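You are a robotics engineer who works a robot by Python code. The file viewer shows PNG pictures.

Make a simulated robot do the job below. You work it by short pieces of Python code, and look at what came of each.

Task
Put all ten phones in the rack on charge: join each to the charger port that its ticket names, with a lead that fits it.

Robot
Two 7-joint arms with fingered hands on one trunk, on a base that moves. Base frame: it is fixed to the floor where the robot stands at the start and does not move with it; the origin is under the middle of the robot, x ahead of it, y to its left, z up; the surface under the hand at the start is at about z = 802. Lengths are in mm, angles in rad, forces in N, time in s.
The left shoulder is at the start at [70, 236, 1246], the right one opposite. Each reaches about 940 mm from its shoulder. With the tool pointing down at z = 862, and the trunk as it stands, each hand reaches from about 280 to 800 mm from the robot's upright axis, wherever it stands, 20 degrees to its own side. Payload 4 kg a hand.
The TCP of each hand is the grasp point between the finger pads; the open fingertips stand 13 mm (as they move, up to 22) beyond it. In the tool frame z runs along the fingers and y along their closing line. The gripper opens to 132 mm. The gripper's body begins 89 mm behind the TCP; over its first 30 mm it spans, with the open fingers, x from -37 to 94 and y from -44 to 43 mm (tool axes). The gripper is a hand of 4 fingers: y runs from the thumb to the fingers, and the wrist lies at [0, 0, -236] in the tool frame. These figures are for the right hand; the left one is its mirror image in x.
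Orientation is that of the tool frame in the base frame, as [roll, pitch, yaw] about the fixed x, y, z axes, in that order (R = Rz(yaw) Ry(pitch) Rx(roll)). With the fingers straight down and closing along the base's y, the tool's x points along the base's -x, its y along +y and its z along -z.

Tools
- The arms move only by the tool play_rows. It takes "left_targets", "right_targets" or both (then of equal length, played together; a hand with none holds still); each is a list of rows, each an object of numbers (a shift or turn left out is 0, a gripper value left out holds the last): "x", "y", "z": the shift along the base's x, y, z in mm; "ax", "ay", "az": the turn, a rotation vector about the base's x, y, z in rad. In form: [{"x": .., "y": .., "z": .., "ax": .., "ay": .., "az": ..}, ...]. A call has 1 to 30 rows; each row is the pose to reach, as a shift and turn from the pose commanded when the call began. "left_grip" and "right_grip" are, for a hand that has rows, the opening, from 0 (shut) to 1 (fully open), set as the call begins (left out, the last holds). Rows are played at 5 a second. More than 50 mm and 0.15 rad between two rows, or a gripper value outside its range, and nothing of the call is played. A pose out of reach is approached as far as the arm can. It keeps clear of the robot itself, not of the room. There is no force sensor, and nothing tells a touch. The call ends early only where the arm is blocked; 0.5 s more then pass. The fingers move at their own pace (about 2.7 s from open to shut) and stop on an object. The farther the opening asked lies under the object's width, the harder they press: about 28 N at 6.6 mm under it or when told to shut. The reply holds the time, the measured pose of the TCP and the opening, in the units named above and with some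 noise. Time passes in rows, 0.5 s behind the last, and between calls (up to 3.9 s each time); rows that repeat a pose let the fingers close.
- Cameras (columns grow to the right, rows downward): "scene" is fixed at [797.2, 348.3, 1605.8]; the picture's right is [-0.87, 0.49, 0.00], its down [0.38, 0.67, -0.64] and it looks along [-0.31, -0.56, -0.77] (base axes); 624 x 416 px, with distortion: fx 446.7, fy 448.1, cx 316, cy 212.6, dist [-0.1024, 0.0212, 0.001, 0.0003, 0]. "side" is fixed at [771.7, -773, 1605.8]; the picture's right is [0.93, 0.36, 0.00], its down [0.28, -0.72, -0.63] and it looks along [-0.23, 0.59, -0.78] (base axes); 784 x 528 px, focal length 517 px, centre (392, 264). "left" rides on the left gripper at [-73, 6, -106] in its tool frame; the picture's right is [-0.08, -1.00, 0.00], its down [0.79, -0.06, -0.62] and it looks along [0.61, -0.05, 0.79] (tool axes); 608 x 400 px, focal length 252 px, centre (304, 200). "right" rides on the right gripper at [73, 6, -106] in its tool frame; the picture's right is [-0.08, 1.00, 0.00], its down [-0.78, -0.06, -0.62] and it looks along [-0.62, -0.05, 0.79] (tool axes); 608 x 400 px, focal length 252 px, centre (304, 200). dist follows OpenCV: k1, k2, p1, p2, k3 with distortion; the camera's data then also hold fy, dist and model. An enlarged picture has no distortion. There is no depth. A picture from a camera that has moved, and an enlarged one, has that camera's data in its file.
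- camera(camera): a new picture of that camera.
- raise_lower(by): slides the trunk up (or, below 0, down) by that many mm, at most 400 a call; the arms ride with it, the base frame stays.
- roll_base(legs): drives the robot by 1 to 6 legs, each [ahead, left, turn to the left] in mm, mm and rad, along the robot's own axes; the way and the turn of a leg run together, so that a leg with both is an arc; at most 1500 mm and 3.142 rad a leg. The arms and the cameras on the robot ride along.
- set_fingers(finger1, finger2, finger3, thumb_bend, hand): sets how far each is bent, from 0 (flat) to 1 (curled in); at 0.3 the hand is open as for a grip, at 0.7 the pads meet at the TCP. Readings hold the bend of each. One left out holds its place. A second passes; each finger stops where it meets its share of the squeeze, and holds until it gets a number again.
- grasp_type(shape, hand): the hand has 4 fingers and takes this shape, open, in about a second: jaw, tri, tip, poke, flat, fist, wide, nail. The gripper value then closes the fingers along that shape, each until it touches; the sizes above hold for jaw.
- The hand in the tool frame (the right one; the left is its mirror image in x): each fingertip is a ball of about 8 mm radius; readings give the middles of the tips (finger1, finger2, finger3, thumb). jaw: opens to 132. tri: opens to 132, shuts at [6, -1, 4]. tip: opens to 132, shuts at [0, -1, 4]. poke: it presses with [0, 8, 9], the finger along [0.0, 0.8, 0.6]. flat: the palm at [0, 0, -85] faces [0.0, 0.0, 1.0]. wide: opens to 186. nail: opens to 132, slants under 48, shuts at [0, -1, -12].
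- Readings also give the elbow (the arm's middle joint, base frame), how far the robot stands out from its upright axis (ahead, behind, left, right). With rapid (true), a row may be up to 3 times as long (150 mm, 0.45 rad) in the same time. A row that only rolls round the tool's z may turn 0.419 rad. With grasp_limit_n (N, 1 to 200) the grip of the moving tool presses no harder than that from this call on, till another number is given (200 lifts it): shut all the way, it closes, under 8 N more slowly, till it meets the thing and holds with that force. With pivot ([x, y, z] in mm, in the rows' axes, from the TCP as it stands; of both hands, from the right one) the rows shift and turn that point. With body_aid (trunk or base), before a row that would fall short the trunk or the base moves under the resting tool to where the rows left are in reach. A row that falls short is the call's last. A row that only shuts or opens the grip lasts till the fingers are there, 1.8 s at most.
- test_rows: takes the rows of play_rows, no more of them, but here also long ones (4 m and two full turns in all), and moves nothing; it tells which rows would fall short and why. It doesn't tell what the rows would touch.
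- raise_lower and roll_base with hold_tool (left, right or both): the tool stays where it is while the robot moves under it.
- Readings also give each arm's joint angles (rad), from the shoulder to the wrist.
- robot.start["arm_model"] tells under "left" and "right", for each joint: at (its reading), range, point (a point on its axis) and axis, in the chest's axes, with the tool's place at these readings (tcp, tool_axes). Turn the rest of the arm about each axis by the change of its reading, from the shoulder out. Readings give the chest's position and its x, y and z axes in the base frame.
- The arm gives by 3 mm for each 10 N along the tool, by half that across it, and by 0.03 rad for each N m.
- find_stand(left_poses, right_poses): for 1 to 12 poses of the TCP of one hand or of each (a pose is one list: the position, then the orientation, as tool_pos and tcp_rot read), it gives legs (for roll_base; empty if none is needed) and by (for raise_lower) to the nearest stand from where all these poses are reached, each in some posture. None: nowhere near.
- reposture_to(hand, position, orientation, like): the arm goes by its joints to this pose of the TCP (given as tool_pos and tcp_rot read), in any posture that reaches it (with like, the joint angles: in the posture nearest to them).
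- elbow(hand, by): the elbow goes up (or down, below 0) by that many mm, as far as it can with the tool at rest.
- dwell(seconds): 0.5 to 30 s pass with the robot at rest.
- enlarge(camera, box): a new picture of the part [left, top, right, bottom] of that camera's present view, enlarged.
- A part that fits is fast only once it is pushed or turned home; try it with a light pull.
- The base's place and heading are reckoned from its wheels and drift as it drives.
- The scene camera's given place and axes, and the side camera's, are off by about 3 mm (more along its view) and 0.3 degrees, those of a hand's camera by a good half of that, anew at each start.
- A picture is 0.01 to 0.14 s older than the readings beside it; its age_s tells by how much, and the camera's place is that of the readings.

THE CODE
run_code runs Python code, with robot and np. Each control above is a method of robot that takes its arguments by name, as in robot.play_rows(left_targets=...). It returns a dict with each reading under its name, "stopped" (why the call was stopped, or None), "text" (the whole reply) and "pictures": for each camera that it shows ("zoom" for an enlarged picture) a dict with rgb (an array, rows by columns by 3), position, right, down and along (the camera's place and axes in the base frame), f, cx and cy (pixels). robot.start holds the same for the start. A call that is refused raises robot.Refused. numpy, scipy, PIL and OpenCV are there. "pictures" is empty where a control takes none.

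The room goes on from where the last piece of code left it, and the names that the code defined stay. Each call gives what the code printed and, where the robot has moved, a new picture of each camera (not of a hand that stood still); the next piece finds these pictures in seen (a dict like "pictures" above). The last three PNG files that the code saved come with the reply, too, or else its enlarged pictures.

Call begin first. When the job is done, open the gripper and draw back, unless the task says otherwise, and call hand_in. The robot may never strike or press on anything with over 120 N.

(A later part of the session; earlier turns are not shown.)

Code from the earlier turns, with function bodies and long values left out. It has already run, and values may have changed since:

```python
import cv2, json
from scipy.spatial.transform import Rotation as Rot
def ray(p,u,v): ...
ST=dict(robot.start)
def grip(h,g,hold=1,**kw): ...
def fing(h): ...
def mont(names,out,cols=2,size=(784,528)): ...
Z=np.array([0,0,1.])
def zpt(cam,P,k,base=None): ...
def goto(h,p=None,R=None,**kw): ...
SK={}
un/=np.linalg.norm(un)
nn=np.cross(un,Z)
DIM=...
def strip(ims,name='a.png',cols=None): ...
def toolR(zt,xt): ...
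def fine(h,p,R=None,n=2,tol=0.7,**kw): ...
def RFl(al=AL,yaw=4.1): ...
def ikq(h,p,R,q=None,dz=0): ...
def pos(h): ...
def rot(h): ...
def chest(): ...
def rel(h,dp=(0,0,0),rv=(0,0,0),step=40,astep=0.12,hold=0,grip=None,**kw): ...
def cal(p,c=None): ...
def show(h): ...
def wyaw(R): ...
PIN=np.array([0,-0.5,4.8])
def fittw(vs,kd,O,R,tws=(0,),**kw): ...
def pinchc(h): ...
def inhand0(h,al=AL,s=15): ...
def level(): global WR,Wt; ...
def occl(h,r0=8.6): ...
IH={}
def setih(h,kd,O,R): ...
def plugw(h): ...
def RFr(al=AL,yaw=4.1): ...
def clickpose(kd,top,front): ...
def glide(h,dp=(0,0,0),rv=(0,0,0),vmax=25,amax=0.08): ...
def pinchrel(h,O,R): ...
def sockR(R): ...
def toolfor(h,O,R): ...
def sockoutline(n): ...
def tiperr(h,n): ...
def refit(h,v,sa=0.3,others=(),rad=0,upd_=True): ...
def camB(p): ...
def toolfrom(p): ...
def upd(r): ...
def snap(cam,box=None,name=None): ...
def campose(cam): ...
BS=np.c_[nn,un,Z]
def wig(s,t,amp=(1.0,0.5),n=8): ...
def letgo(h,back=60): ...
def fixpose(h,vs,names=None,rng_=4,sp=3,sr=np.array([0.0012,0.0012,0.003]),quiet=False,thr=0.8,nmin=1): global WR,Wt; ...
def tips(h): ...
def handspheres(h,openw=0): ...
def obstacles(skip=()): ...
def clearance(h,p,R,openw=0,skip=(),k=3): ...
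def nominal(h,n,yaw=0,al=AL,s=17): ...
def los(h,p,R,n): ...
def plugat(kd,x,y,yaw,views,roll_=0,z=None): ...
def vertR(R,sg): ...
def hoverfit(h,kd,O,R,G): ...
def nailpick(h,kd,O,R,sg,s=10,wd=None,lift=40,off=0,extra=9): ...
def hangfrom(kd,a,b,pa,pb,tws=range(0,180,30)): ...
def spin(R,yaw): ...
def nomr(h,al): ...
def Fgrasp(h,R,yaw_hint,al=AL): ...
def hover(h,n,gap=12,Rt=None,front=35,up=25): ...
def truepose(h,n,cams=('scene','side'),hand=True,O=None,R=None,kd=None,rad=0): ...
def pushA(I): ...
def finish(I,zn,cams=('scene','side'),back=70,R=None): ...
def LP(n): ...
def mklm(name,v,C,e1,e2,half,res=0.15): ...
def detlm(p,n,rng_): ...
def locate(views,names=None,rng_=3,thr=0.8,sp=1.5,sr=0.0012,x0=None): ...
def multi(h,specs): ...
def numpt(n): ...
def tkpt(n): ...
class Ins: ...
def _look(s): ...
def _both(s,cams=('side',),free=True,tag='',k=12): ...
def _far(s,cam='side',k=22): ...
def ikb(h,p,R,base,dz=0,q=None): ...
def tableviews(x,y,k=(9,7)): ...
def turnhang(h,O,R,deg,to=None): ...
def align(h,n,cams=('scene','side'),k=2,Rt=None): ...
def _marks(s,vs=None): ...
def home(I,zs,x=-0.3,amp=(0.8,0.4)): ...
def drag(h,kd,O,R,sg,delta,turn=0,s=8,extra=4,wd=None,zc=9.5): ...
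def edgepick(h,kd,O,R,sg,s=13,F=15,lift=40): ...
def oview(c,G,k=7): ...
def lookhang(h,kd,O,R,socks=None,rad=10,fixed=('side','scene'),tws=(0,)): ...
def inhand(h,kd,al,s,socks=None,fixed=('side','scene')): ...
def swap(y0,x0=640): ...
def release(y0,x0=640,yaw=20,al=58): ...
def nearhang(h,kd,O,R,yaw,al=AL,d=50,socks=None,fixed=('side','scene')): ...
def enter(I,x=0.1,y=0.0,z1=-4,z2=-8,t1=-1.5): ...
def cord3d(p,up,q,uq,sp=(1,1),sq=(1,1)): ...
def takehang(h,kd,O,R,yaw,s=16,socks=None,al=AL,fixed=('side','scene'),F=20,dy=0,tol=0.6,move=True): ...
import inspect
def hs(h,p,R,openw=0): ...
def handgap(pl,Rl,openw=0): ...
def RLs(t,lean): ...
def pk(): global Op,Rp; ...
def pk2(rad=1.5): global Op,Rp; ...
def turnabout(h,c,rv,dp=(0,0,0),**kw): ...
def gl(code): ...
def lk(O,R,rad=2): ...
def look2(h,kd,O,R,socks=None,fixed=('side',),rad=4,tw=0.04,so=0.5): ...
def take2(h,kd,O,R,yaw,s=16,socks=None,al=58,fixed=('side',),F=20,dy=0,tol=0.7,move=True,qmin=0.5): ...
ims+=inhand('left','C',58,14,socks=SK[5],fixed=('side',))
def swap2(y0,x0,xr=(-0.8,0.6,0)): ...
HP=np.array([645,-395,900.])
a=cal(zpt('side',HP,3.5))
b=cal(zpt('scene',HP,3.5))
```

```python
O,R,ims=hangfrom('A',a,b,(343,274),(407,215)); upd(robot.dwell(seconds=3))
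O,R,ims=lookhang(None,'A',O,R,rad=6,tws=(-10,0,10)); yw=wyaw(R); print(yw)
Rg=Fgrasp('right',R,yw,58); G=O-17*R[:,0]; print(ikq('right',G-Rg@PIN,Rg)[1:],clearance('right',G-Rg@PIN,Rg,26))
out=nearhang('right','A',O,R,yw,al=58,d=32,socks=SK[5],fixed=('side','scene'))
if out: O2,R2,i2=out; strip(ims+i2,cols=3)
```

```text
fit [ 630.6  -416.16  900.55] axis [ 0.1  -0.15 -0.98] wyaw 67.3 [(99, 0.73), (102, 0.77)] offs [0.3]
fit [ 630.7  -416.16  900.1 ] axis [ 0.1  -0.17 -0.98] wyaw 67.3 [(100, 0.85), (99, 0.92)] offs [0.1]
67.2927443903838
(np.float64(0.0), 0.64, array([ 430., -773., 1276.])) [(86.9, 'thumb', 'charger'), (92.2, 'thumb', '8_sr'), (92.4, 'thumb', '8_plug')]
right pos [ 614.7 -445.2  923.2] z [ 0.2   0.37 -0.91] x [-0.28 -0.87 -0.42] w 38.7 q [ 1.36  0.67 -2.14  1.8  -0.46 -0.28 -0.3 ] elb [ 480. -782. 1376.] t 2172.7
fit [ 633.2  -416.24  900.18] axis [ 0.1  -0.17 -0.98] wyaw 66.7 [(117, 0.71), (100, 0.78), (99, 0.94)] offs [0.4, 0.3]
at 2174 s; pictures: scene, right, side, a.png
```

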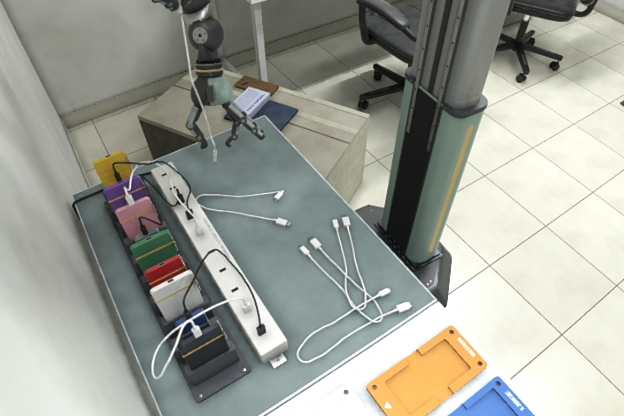

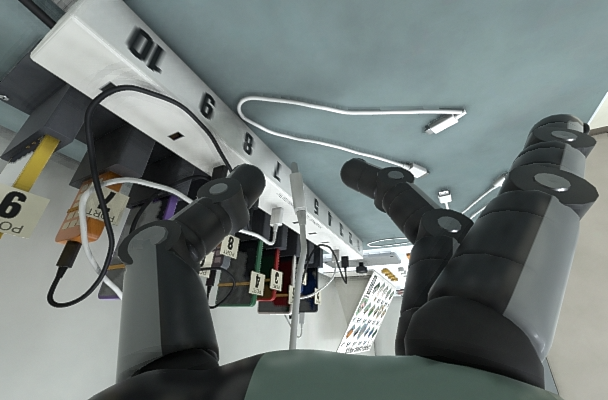

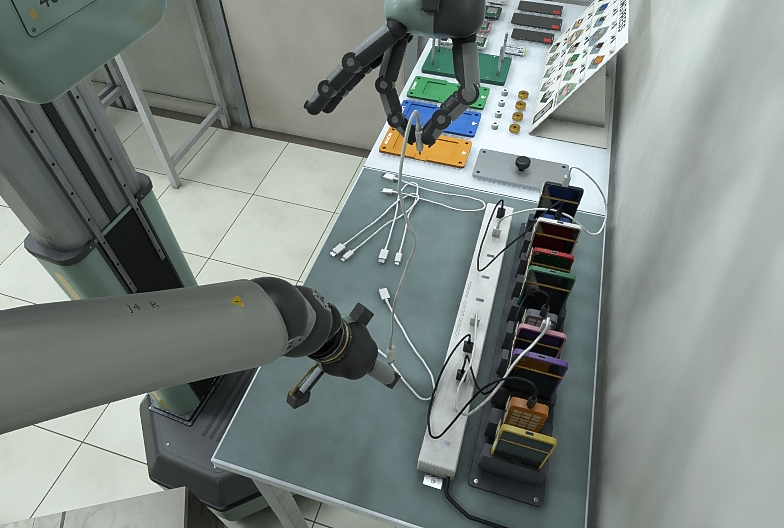

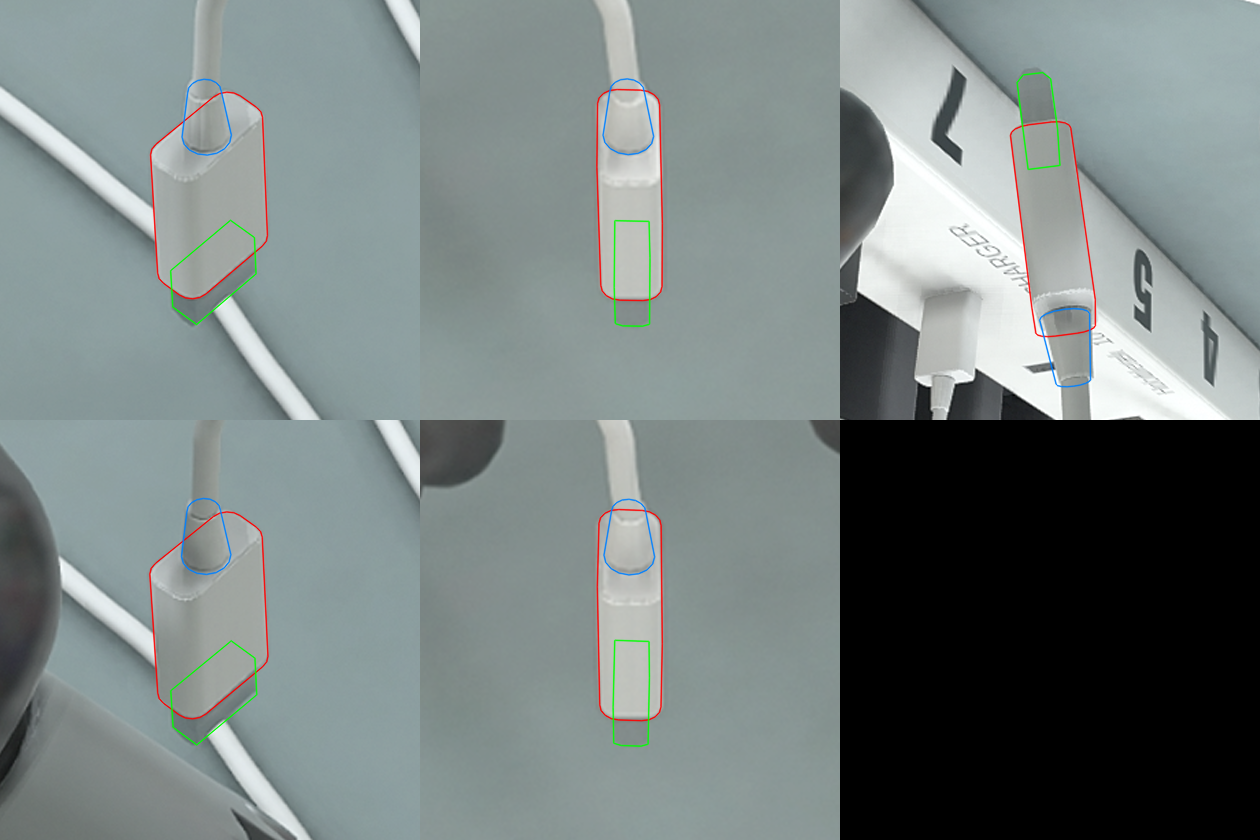

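```python
def take3(h,kd,O,R,yaw,s=16,socks=None,al=58,fixed=('side',),F=20,dy=-1.0,tol=0.7,move=True,qmin=0.35):
    Rg=Fgrasp(h,R,yaw,al); G=O-s*R[:,0]; hz=Rg[:,2]-R[:,0]*(Rg[:,2]@R[:,0]); sg=np.sign(hz@R[:,1]); T=DIM[kd]['T']; Rk=R.copy()
    if move:
        r=goto(h,G+dy*sg*R[:,1]-Rg@PIN,Rg,step=10,astep=0.05,hold=2,grip=0.2,grasp_limit_n=200)
        if not r['ok']: return None
    upd(robot.dwell(seconds=1)); stage=0
    for i in range(8):
        O,R,q,ims=look2(h,kd,O,R,socks,fixed,rad=4 if stage==0 else 2)
        wv=Rk[:,1]-R[:,0]*(Rk[:,1]@R[:,0]); wv/=np.linalg.norm(wv); R=np.c_[R[:,0],wv,np.cross(R[:,0],wv)]
        e=pinchrel(h,O,R)+[s,-dy*sg,0]-R.T@rot(h)[:,1]*(-0.6); print(' pinch error',stage,e*[1,sg,1])
        if q[0][1]<qmin or max(x[1] for x in q[1:])<0.35: print('poor fit'); strip(ims); return None
        if stage==0 and abs(e[0])<2 and abs(e[1])<1.5 and abs(e[2])<1.0:
            stage=1; grip(h,(T+4.5)/132,hold=6,grasp_limit_n=200); fing(h); continue
        if stage==1 and abs(e[0])<1.6 and abs(e[1])<tol+0.15*i and abs(e[2])<1.2: break
        if np.abs(e).max()>7 or i==7: print('too far off'); strip(ims); return None
        rel(h,-R@e*0.8,hold=3)
    grip(h,(T-4)/132,hold=6); fing(h); ims=ims[:2]+inhand(h,kd,al,s-e[0],socks=socks,fixed=fixed)[:1]
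    grip(h,0.0,hold=4,grasp_limit_n=10); grip(h,0.0,hold=4,grasp_limit_n=F); fing(h); upd(robot.set_fingers(finger1=0.0,finger3=0.0,hand=h))
    Tp=np.array(ST[h+'_fingertips']); gap=np.linalg.norm(Tp[1]-Tp[3]); print(' tip gap',gap.round(1))
    i2=inhand(h,kd,al,s-e[0]-1,socks=socks,fixed=fixed); level()
    strip([cv2.resize(x,(300,300)) for x in ims+i2]); return gap>16.5
ok=take3('right','A',O2,R2,yw,s=18,socks=SK[5],fixed=('scene',),dy=-0.8); print(ok)
```

```text
fit [ 632.8 -416.8  899.5] [ 0.12 -0.17 -0.98] 69.3 [(118, 0.92), (99, 0.92)]
 pinch error 0 [-0.07  1.28  0.97]
right tip w 11.3 bend [0.01, 0.66, 0.02, 0.66] tips [[22.5, 103.5, -11.9], [-0.1, 14.0, 6.0], [-22.8, 101.8, -13.6], [-0.5, -16.9, 3.8]] t 2178.0
 fit [ 633.9 -416.3  899.7] [ 0.11 -0.19 -0.98] 67.8 [(119, 0.94), (99, 0.69)]
 pinch error 1 [0.12 0.06 1.63]
 fit [ 633.6 -416.5  899.2] [ 0.12 -0.17 -0.98] 68.5 [(117, 0.93), (99, 0.74)]
 pinch error 1 [-1.21  0.65  0.33]
right tip w 5.3 bend [0.25, 0.7, 0.18, 0.68] tips [[23.1, 79.3, 3.1], [0.3, 8.8, 5.0], [-23.0, 83.4, 1.7], [0.2, -12.4, 2.9]] t 2180.8
fit [ 634.   -416.99  900.24] axis [ 0.1  -0.17 -0.98] wyaw 66.3 [(86, 0.91), (64, 0.7)] offs [0.2]
 pinch at [-18.27  -0.28   0.97] in tool [ 9.9  -2.76 20.03] [ 0.53 -0.07  0.85] [-0.    1.    0.09]
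right tip w 5.1 bend [0.26, 0.7, 0.15, 0.68] tips [[23.0, 78.6, 4.8], [0.6, 8.4, 3.5], [-23.5, 89.1, -1.2], [0.5, -11.2, 3.1]] t 2182.7
 tip gap 19.6
fit [ 633.39 -417.08  900.6 ] axis [ 0.11 -0.15 -0.98] wyaw 67.4 [(77, 0.87), (59, 0.73)] offs [0.6]
 pinch at [-17.85  -0.89   0.45] in tool [ 9.98 -2.27 19.52] [ 0.52 -0.08  0.85] [0.01 1.   0.08]
True
at 2184 s; pictures: scene, right, side, a.png
```

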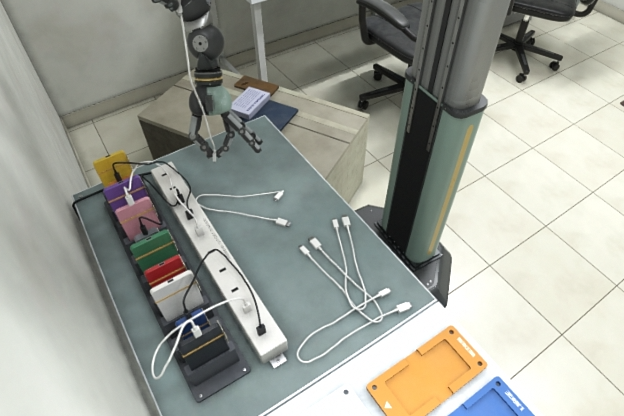

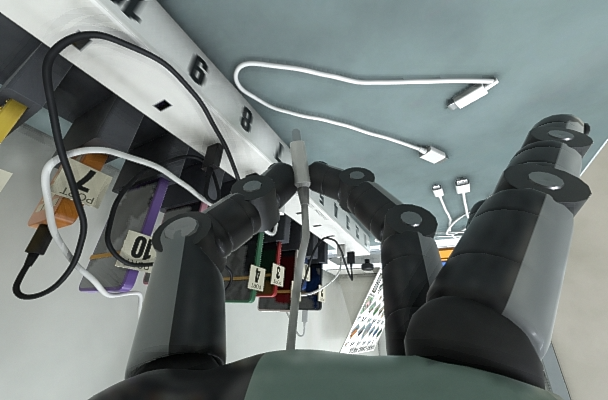

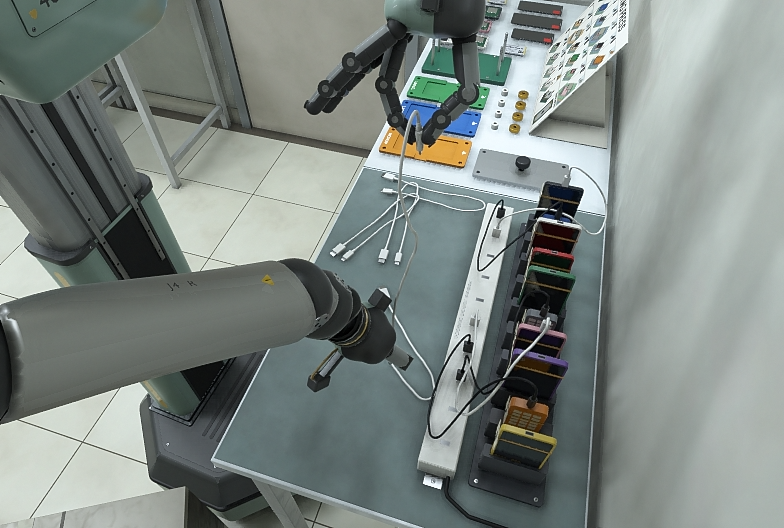

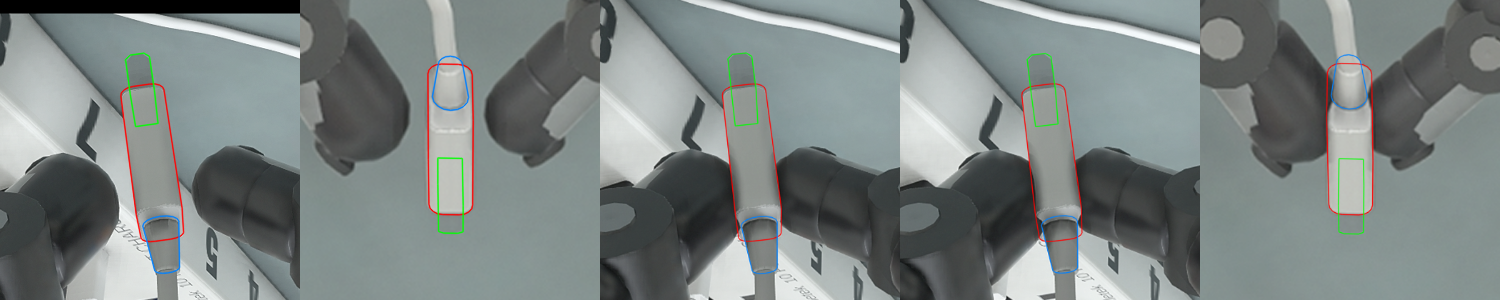

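```python
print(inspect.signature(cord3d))
def dens(pl,n=12):
    pl=np.array(pl,float); return np.concatenate([np.linspace(p,q,n,endpoint=False) for p,q in zip(pl,pl[1:])]+[pl[-1:]])
def match(va,pa,vb,pb):
    out=[]; rb=[ray(vb,*p) for p in dens(pb)]
    for p in pa:
        o,d=ray(va,*p); best=None
        for o2,d2 in rb:
            n_=np.cross(d,d2); e=abs((o2-o)@n_)/np.linalg.norm(n_)
            if best is None or e<best[0]: t_=np.cross(o2-o,d2)@n_/(n_@n_); best=(e,o+d*t_)
        out.append(best[1]); print((BS.T@(best[1]-SK[10])).round(0),round(best[0],1),end=' | ')
    print(); return np.array(out)
s_=cal(snap('side')); r_=cal(snap('right'))
BL=np.r_[match(r_,[(230,160),(200,100),(165,60),(120,38),(85,36)],s_,[(466,337),(452,352),(440,375),(431,398),(428,418),(429,432),(434,437)]),
 match(r_,[(55,45),(46,80),(58,150),(80,215),(75,265),(45,293),(20,290)],s_,[(434,437),(440,434),(452,421),(466,405),(482,389),(500,379),(518,377),(530,383),(534,395)])]
WH=np.r_[match(r_,[(180,195),(145,168),(105,152),(65,155)],s_,[(475,315),(473,345),(468,368),(458,390),(455,405),(459,413)]),match(r_,[(46,180),(48,220),(75,268),(105,292)],s_,[(459,413),(468,413),(484,400),(502,378),(515,355),(535,342)])]
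```

```text
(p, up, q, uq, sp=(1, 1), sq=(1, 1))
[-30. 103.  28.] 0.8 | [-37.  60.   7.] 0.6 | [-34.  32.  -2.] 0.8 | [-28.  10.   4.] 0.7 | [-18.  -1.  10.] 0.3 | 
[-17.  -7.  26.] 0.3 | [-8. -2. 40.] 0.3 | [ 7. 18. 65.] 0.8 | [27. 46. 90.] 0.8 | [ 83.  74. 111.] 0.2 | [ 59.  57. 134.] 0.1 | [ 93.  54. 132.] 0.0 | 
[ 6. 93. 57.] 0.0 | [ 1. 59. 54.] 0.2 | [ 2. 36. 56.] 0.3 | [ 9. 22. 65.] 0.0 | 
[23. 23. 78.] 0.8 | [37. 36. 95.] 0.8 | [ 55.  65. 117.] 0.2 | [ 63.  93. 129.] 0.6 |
at 2184 s; pictures: none, as the robot has not moved
```

```python
rl=Rot.from_matrix(RFl(58,-40)@rot('left').T).as_rotvec()
glide('left',np.array([660,-365,1175])-pos('left'),rl,vmax=25,amax=0.1)
O,R=plugw('right'); Rt=sockR(R if R[:,1]@nn>0 or True else R)
p,Rr=toolfor('right',SK[10]+[0,0,9+10],Rt); print(Rr[:,2],clearance('right',p-[0,0,19],Rr,k=6))
goto('right',p-100*nn-65*un+[0,0,25],Rr,step=18,astep=0.1); goto('right',p-62*un+[0,0,5],Rr,step=10,hold=2); show('right')
ims=[snap('right'),zpt('scene',SK[10]+[0,30,40],4)]
goto('right',p-30*un+[0,0,3],Rr,step=6,hold=2); ims+=[snap('right'),zpt('scene',SK[10]+[0,30,40],4)]
mont(ims,'a.png')
```

```text
[ 0.51  0.12 -0.85] [(8.2, 'thumb', 'charger'), (10.1, 'f2', 'charger'), (11.7, 'f3', '8_sr'), (15.7, 'f1', '8_plug'), (20.0, 'f1', '8_sr'), (20.1, 'f1', 'charger')]
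right pos [ 750.5 -548.5  891.4] z [ 0.51  0.12 -0.85] x [-0.86 -0.05 -0.51] w 101.0 q [ 1.14  0.7  -1.9   1.48 -0.39 -0.51  0.46] elb [ 457. -788. 1331.] t 2192.7
at 2194 s; pictures: scene, right, left, side, a.png
```

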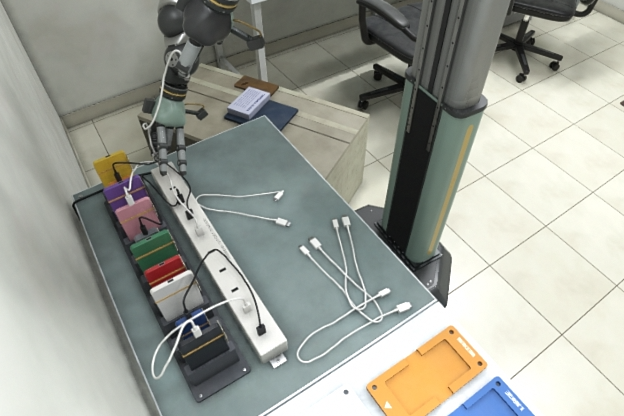

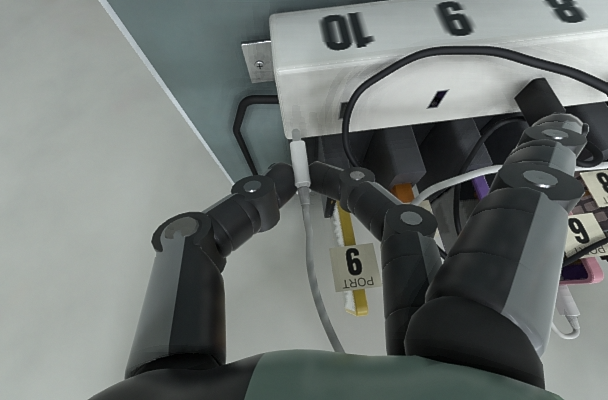

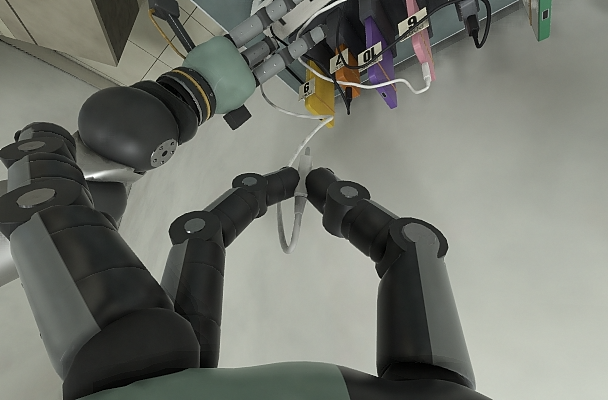

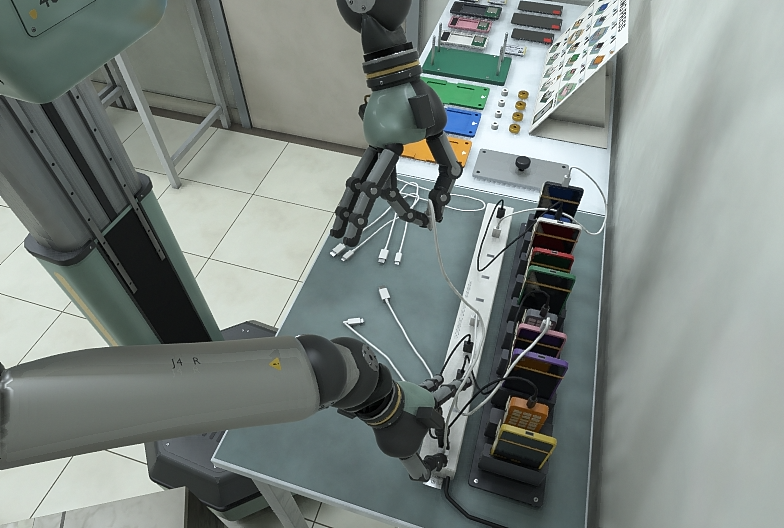

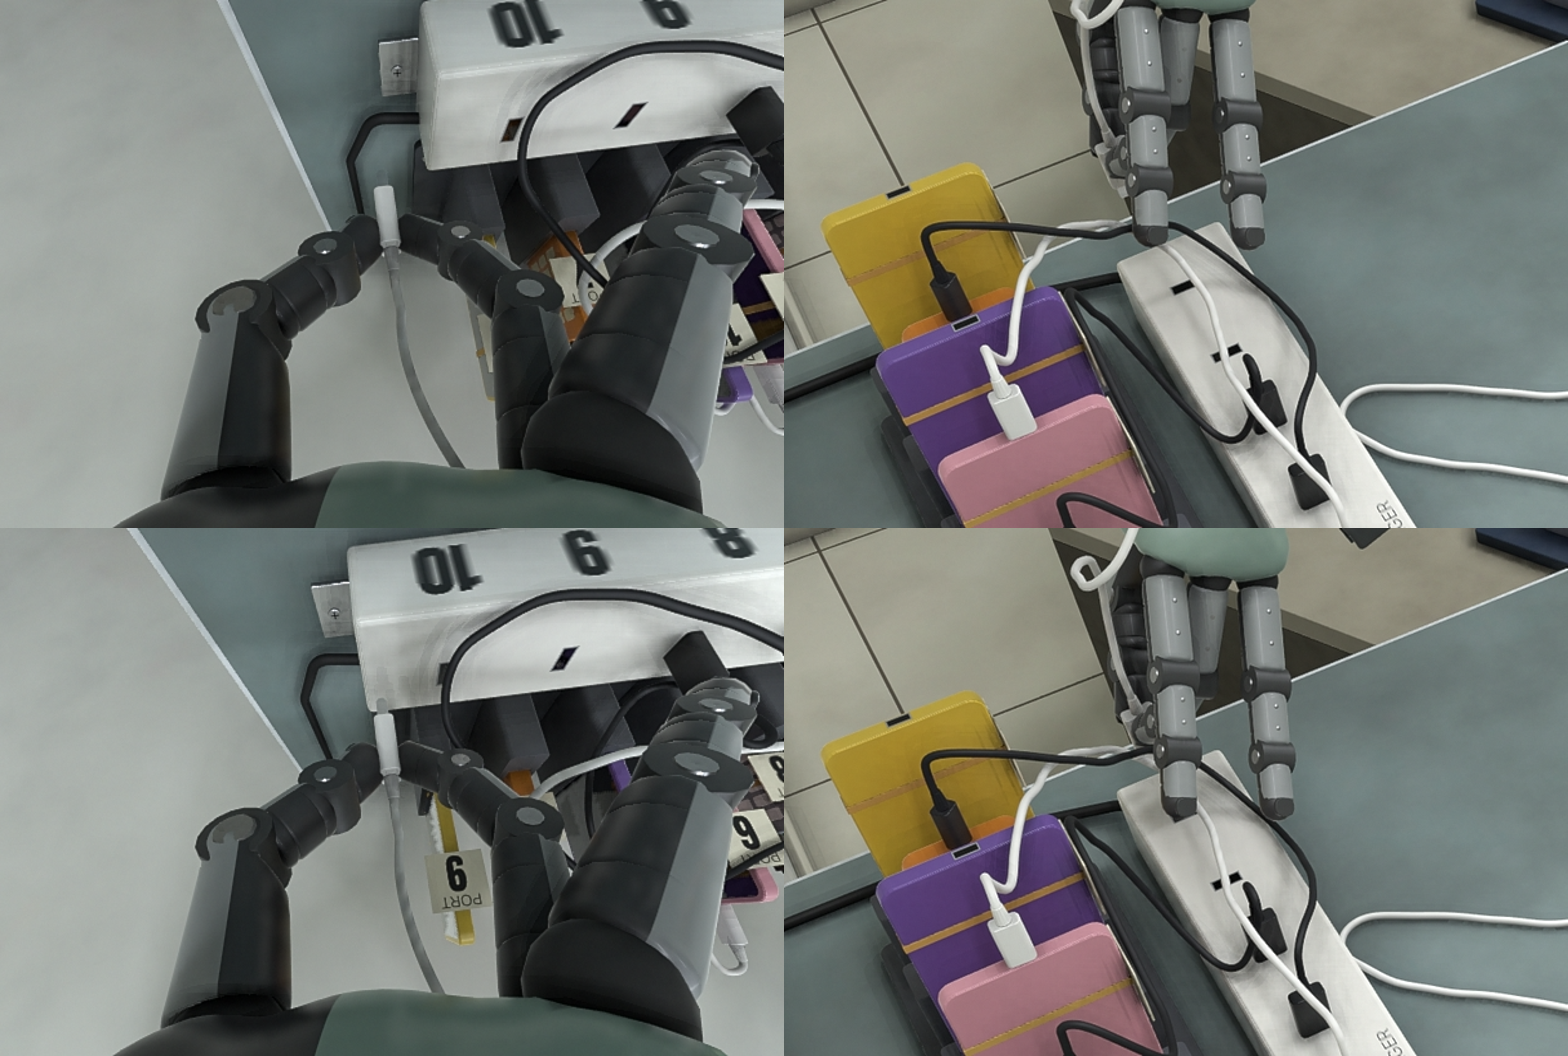

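```python
goto('right',p+6*un,Rr,step=5,hold=2); fine('right',p,Rr,step=4); show('right')
mont([zpt('right',SK[10]+[0,0,14],2.2),zpt('scene',SK[10]+[0,10,30],7),zpt('side',SK[10]+[0,0,20],7),zpt('left',SK[10]+[0,0,20],3)],'a.png')
```

```text
right pos [ 746.1 -489.   885.2] z [ 0.51  0.12 -0.85] x [-0.85 -0.05 -0.52] w 101.0 q [ 1.12  0.58 -1.88  1.47 -0.43 -0.6   0.52] elb [ 475. -750. 1315.] t 2198.3
at 2198 s; pictures: scene, right, side, a.png
```

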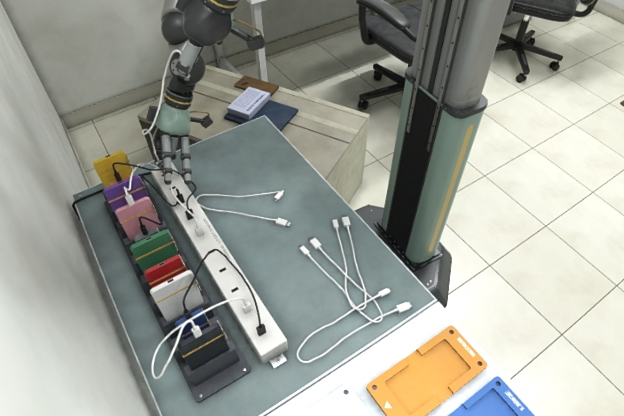

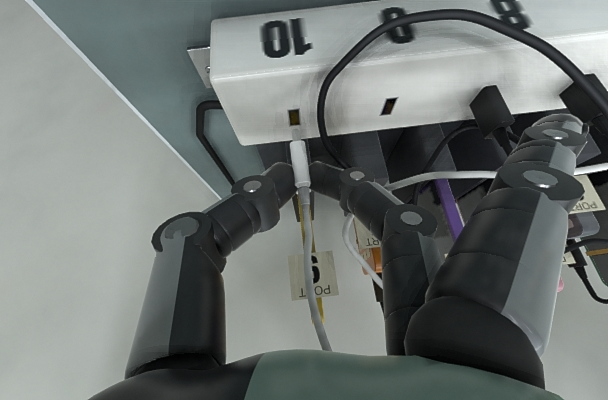

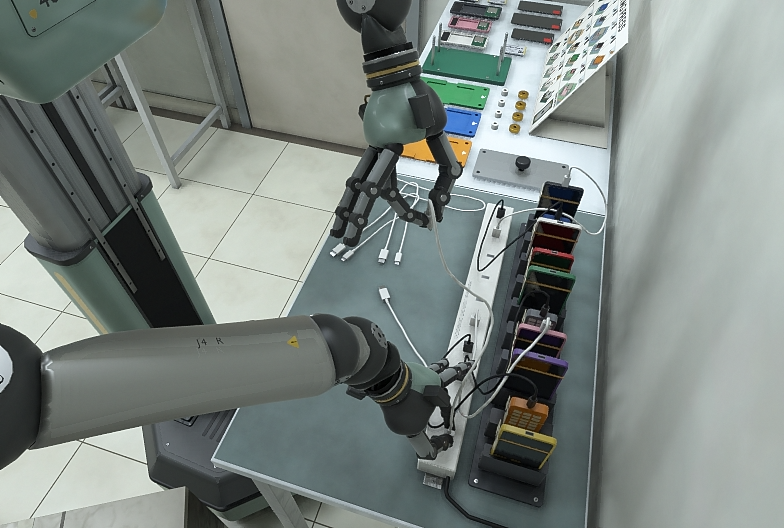

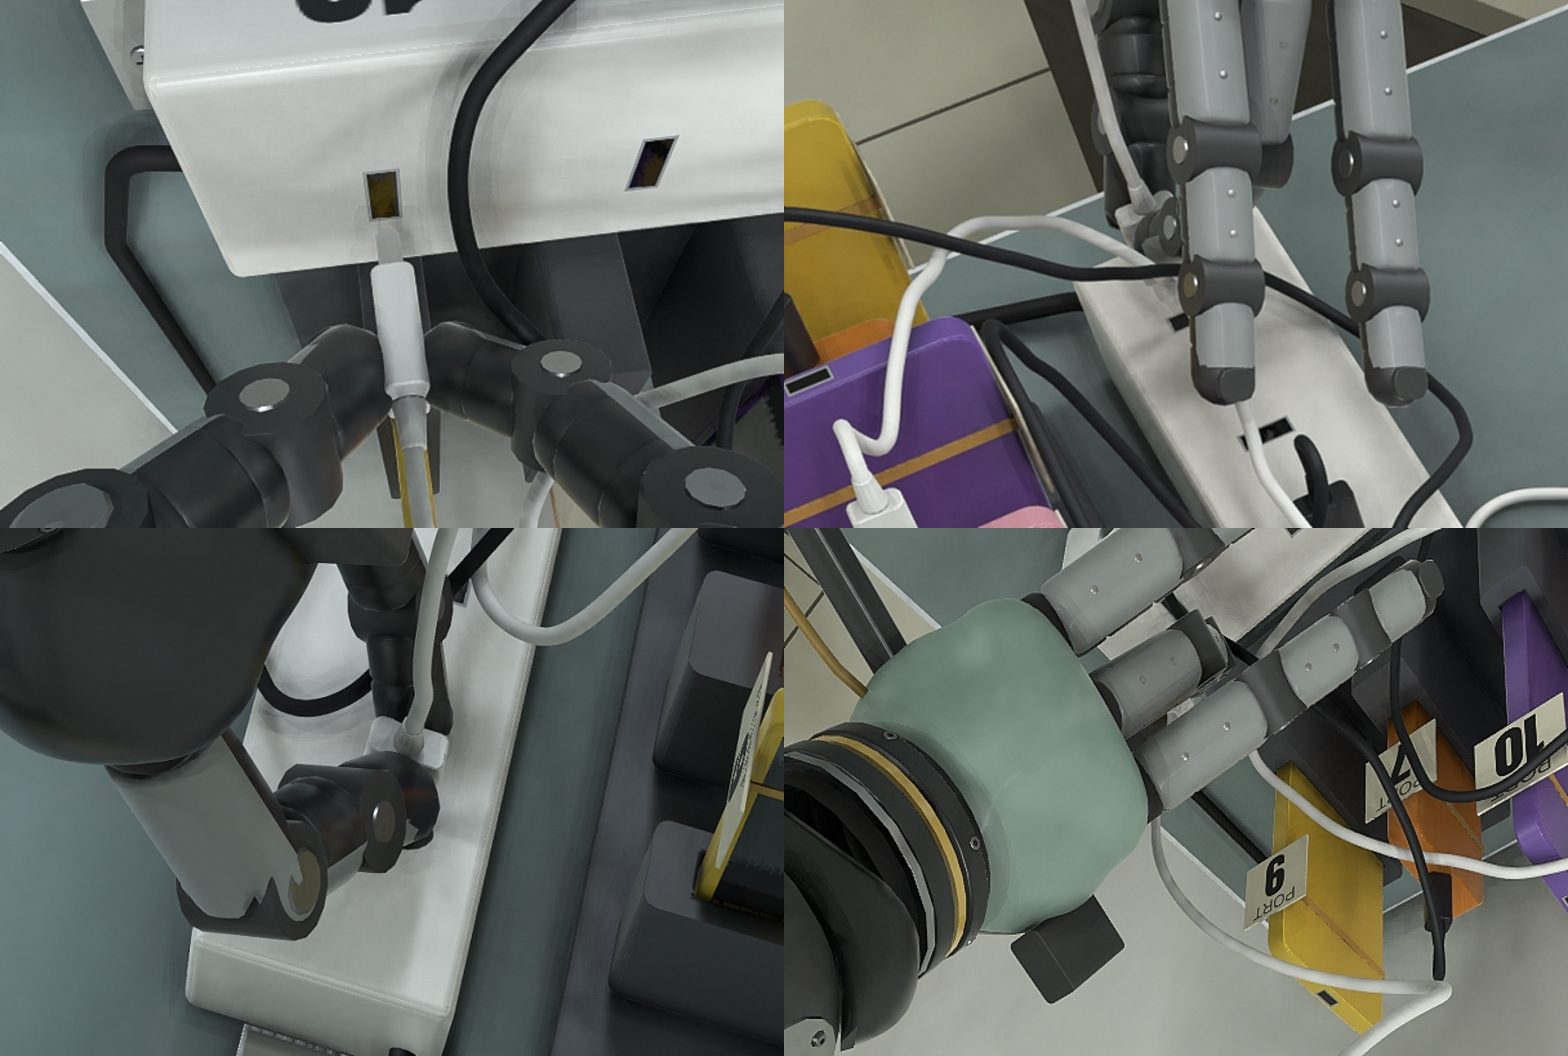

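```python
print(IH['right'][1]); I=align('right',10,cams=('side',)); print(IH['right'][1]); strip(I.first+I.ims[-2:])
```

```text
[ 9.98 -2.27 19.52]
fixpose [0.49 0.5  0.19] [ 0.3  0.  -1.5] 0.1 [10, 10, 9] 
marks ['n10', 9]
tip [ 1.07 -0.23 10.3 ] front [ 1.39 -0.13 19.29] tilt [-2.1 -0.6 -0.8] [(80, 0.89), (37, 0.76)]
start tip [ 0.96 -0.19 10.65] cmd [ 0.96 -0.19 10.65] tilt [-2.  -0.5 -0.5] slip [-0.1 -0.1  0. ] [-0.4 -0.1 -0.1] [(71, 0.93)]
hover tip [ 0.33 -0.62  3.08] cmd [ 0.16 -0.31  3.34] tilt [-2.4 -0.5 -0.6] slip [ 0.  0. -0.] [0.  0.  0.4] [(80, 0.82)]
hover tip [ 0.14 -0.43  3.14] cmd [ 0.05 -0.14  3.18] tilt [-2.8 -0.5 -0.5] slip [0. 0. 0.] [-0.1 -0.   0.4] [(78, 0.83)]
[ 9.88 -2.31 19.  ]
at 2200 s; pictures: scene, right, side, a.png
```

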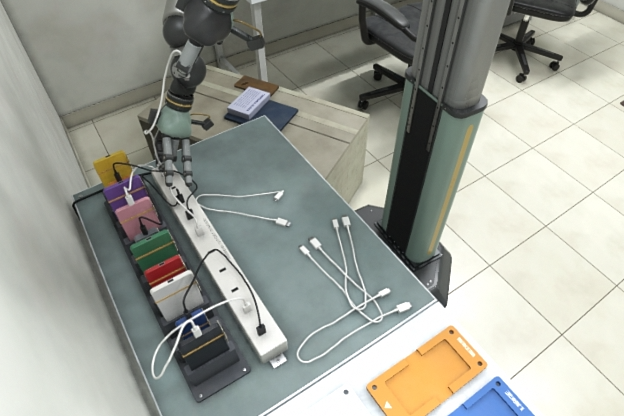

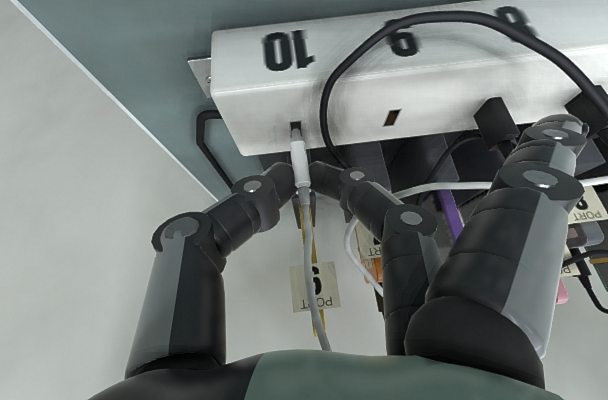

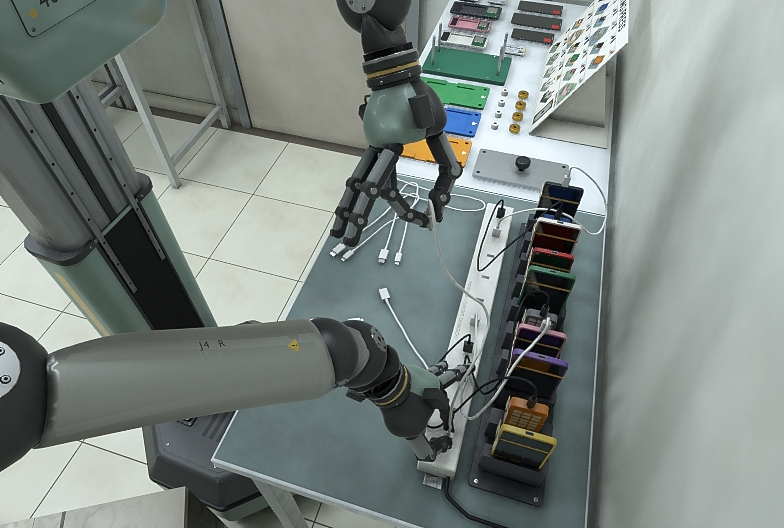

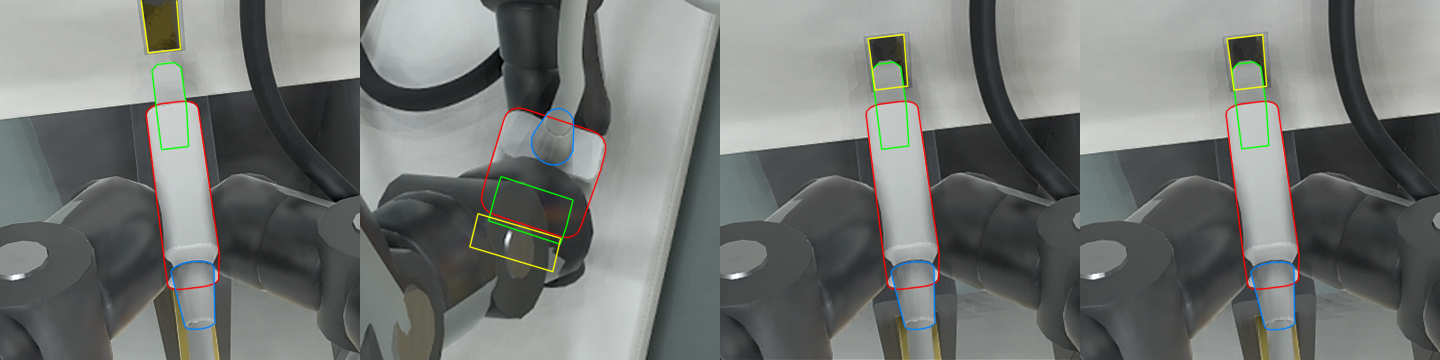

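```python
e=enter(I,x=-0.2,y=0.1)
```

```text
enter tip [-0.19  0.   -1.8 ] cmd [-0.2  0.1 -4. ] tilt [-2.4 -0.2 -0.9] slip [-0.2 -0.1  0.2] [ 0.5 -0.3 -0.4] [(80, 0.9)]
push tip [-0.33  0.01 -3.62] cmd [-0.4  0.1 -8. ] tilt [-2.2 -1.  -1.4] slip [-0.3 -0.2 -0.1] [ 0.3  0.7 -0.1] [(76, 0.86)]
at 2204 s; pictures: scene, right, side, a.png
```

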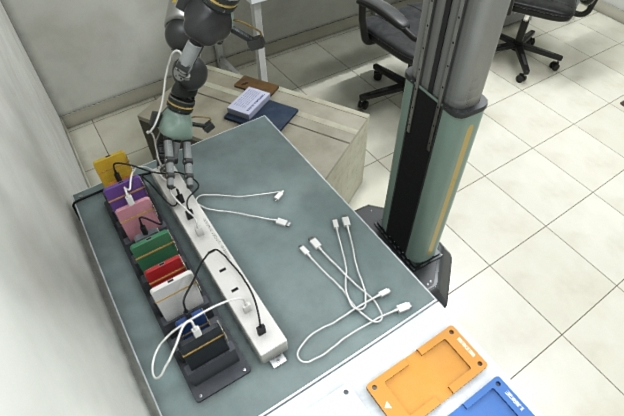

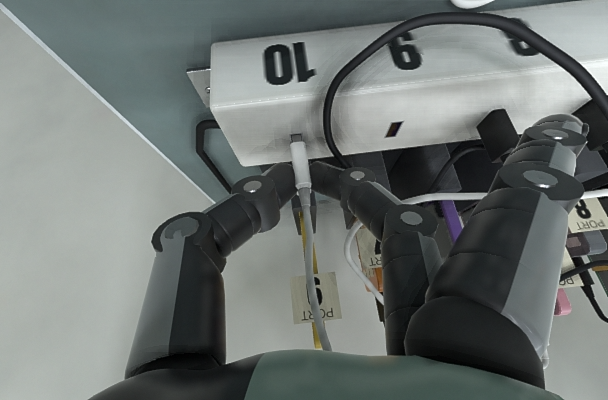

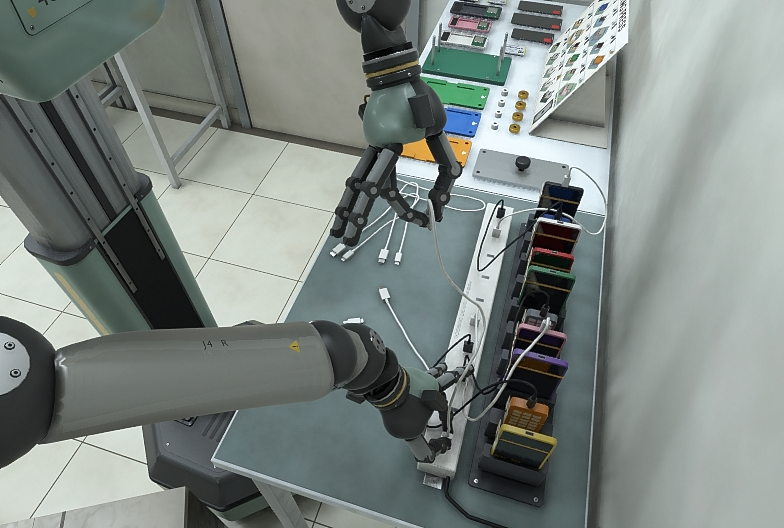

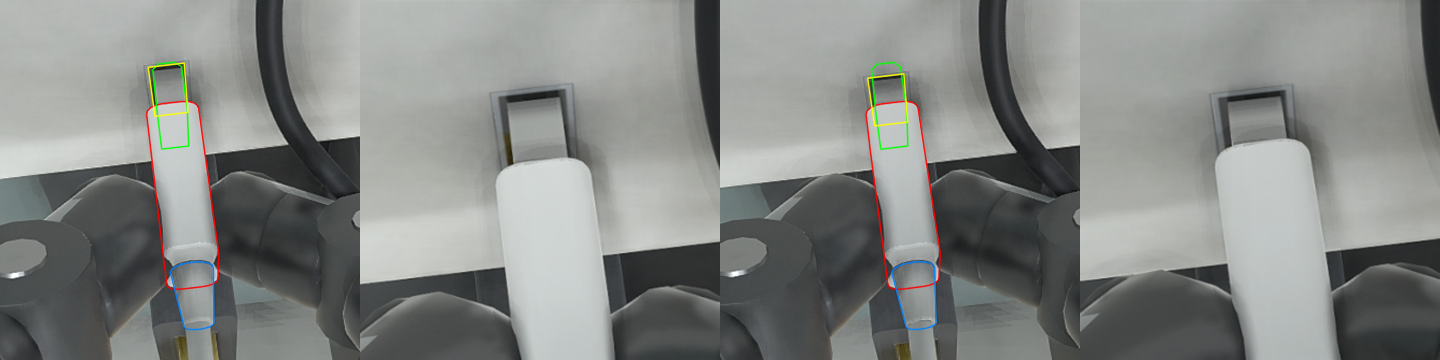

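```python
es=home(I,(-12,-15.5,-18),x=-0.4); print(es); I.pics(4)
```

```text
push tip [ 0.14  0.05 -5.2 ] cmd [ -0.4   0.  -12. ] tilt [-1.9 -1.3 -1.8] slip [-0.3 -0.2 -0. ] [ 0.4  0.5 -0.1] [(75, 0.79)]
push tip [-0.35 -0.07 -9.1 ] cmd [ -0.4   0.  -15.5] tilt [-1.8 -2.  -1.6] slip [-0.1 -0.1 -0.3] [-0.2  0.6 -0. ] [(73, 0.67)]
push tip [ 0.29 -0.05 -9.42] cmd [ -0.4   0.  -18. ] tilt [-2.1 -1.7 -1.6] slip [-0.3 -0.1  0.3] [ 0.1 -0.3  0. ] [(74, 0.68)]
[np.float64(-5.202985372285411), np.float64(-9.099877940485953), np.float64(-9.424231317360068)]
at 2210 s; pictures: scene, right, side, a.png
```

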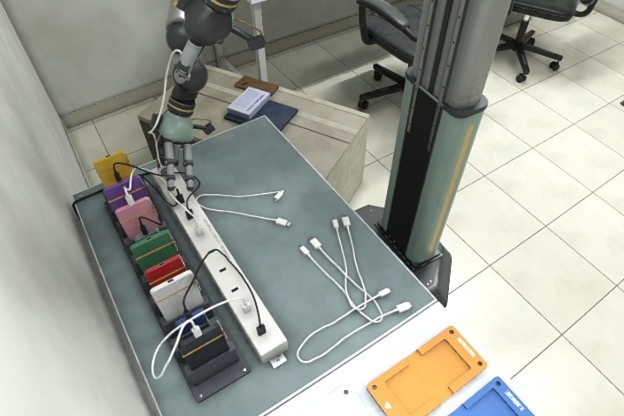

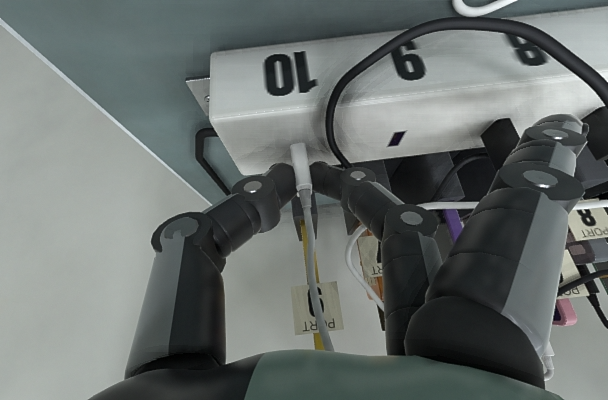

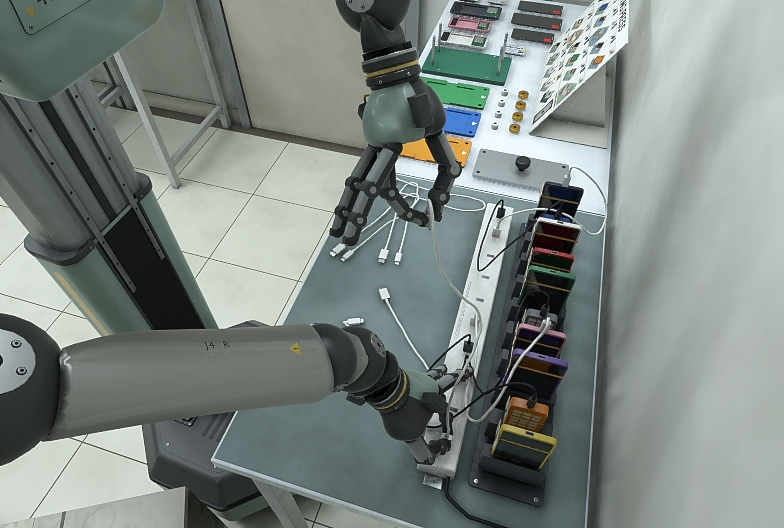

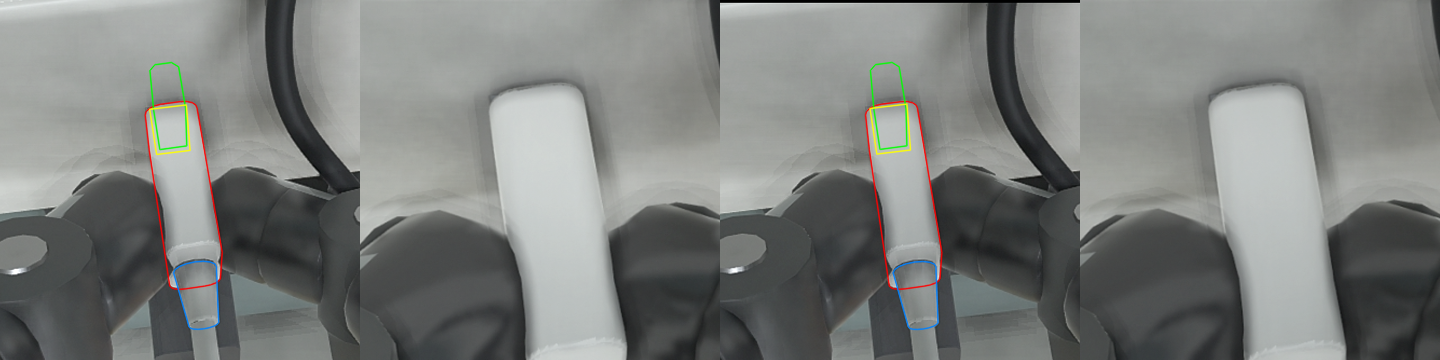

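```python
O=finish(I,-10)
```

```text
light pull: hand rose 2.7
right fingers w 116.8 bend [0.0, 0.62, 0.0, 0.6] tips [[23.3, 104.1, -12.2], [-0.4, 21.4, 5.5], [-23.3, 103.4, -13.0], [-0.4, -25.5, 2.5]] t 2215.9
tip [-0.01  0.04 -9.6 ] front [ 0.09 -0.07 -0.6 ] tilt [-0.6  0.8 -1.4] [(117, 0.63), (120, 0.56), (79, 0.66)]
at 2218 s; pictures: scene, right, side, a.png
```

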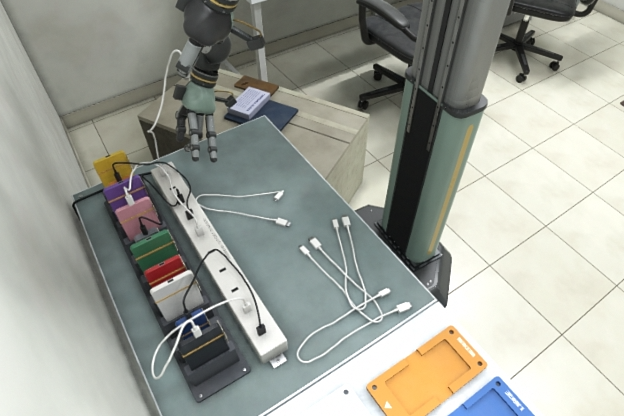

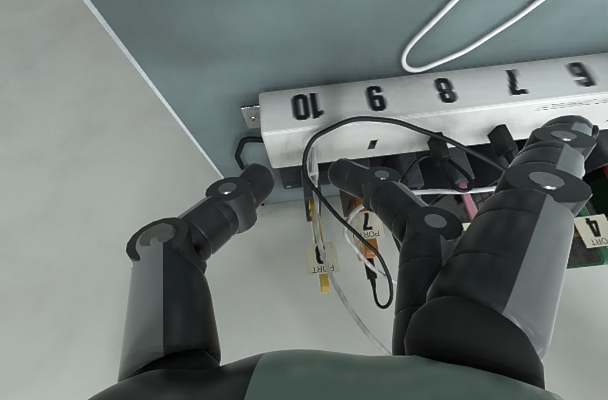

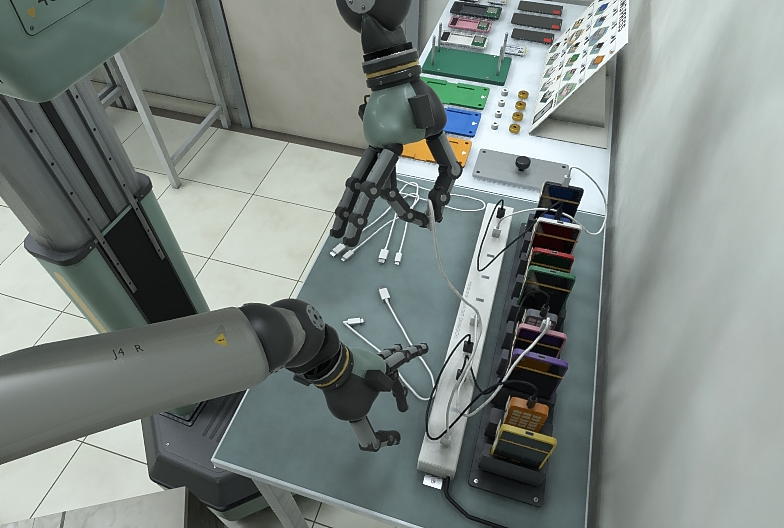

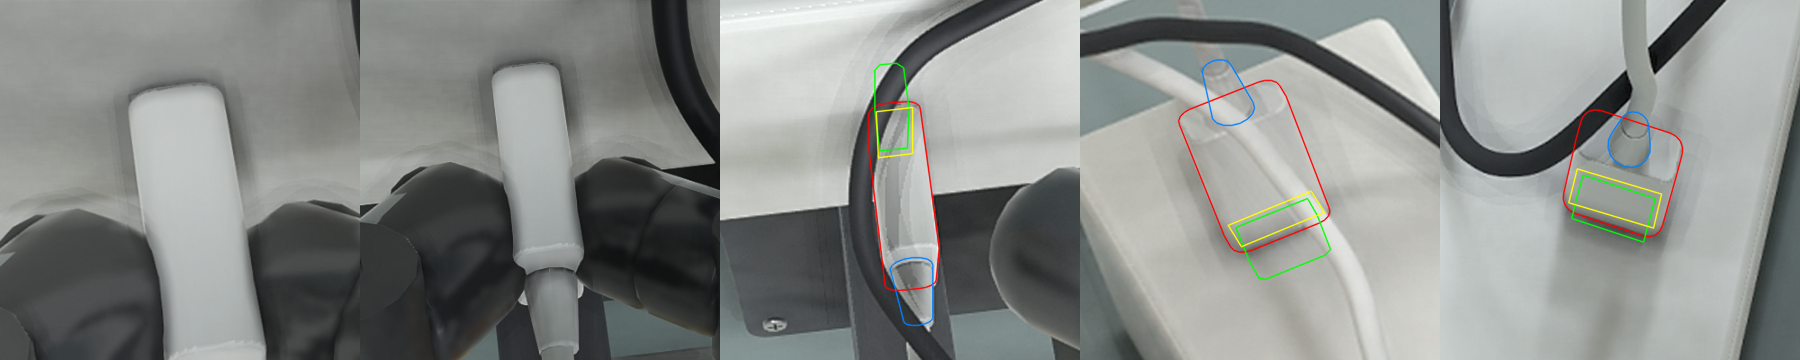

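```python
goto('right',[540,-640,1020],RFr(58,20),step=25); upd(robot.grasp_type(shape='tip',hand='right')); grip('right',0.3,hold=2,grasp_limit_n=200)
O,R=plugw('left'); Rt=sockR(R); p,Rr=toolfor('left',SK['purple']+[0,0,6.5+12],Rt)
print(Rr[:,2],ikq('left',p,Rr)[1:],ikq('left',p-[0,0,20],Rr)[1:],clearance('left',p-[0,0,19],Rr,k=6))
goto('left',p-100*nn+[0,0,90],Rr,step=15,astep=0.08); show('left')
```

```text
[ 0.53 -0.06 -0.85] (np.float64(0.0), 0.51, array([ 517., -106., 1311.])) (np.float64(0.0), 0.5, array([ 511., -109., 1300.])) [(8.3, 'f2', 'purple'), (8.5, 'thumb', 'purple'), (17.1, 'thumb', 'pink_sr'), (22.3, 'thumb', 'pink_plug'), (29.4, 'f1', 'yellow'), (33.4, 'thumb', 'purple_tk')]
left pos [ 739.1 -379.3 1096.7] z [ 0.53 -0.06 -0.85] x [0.85 0.07 0.52] w 100.0 q [ 1.49  0.17 -1.74  1.59 -1.21 -0.62  1.41] elb [ 548.  -85. 1431.] t 2227.8
at 2228 s; pictures: scene, right, left, side
```

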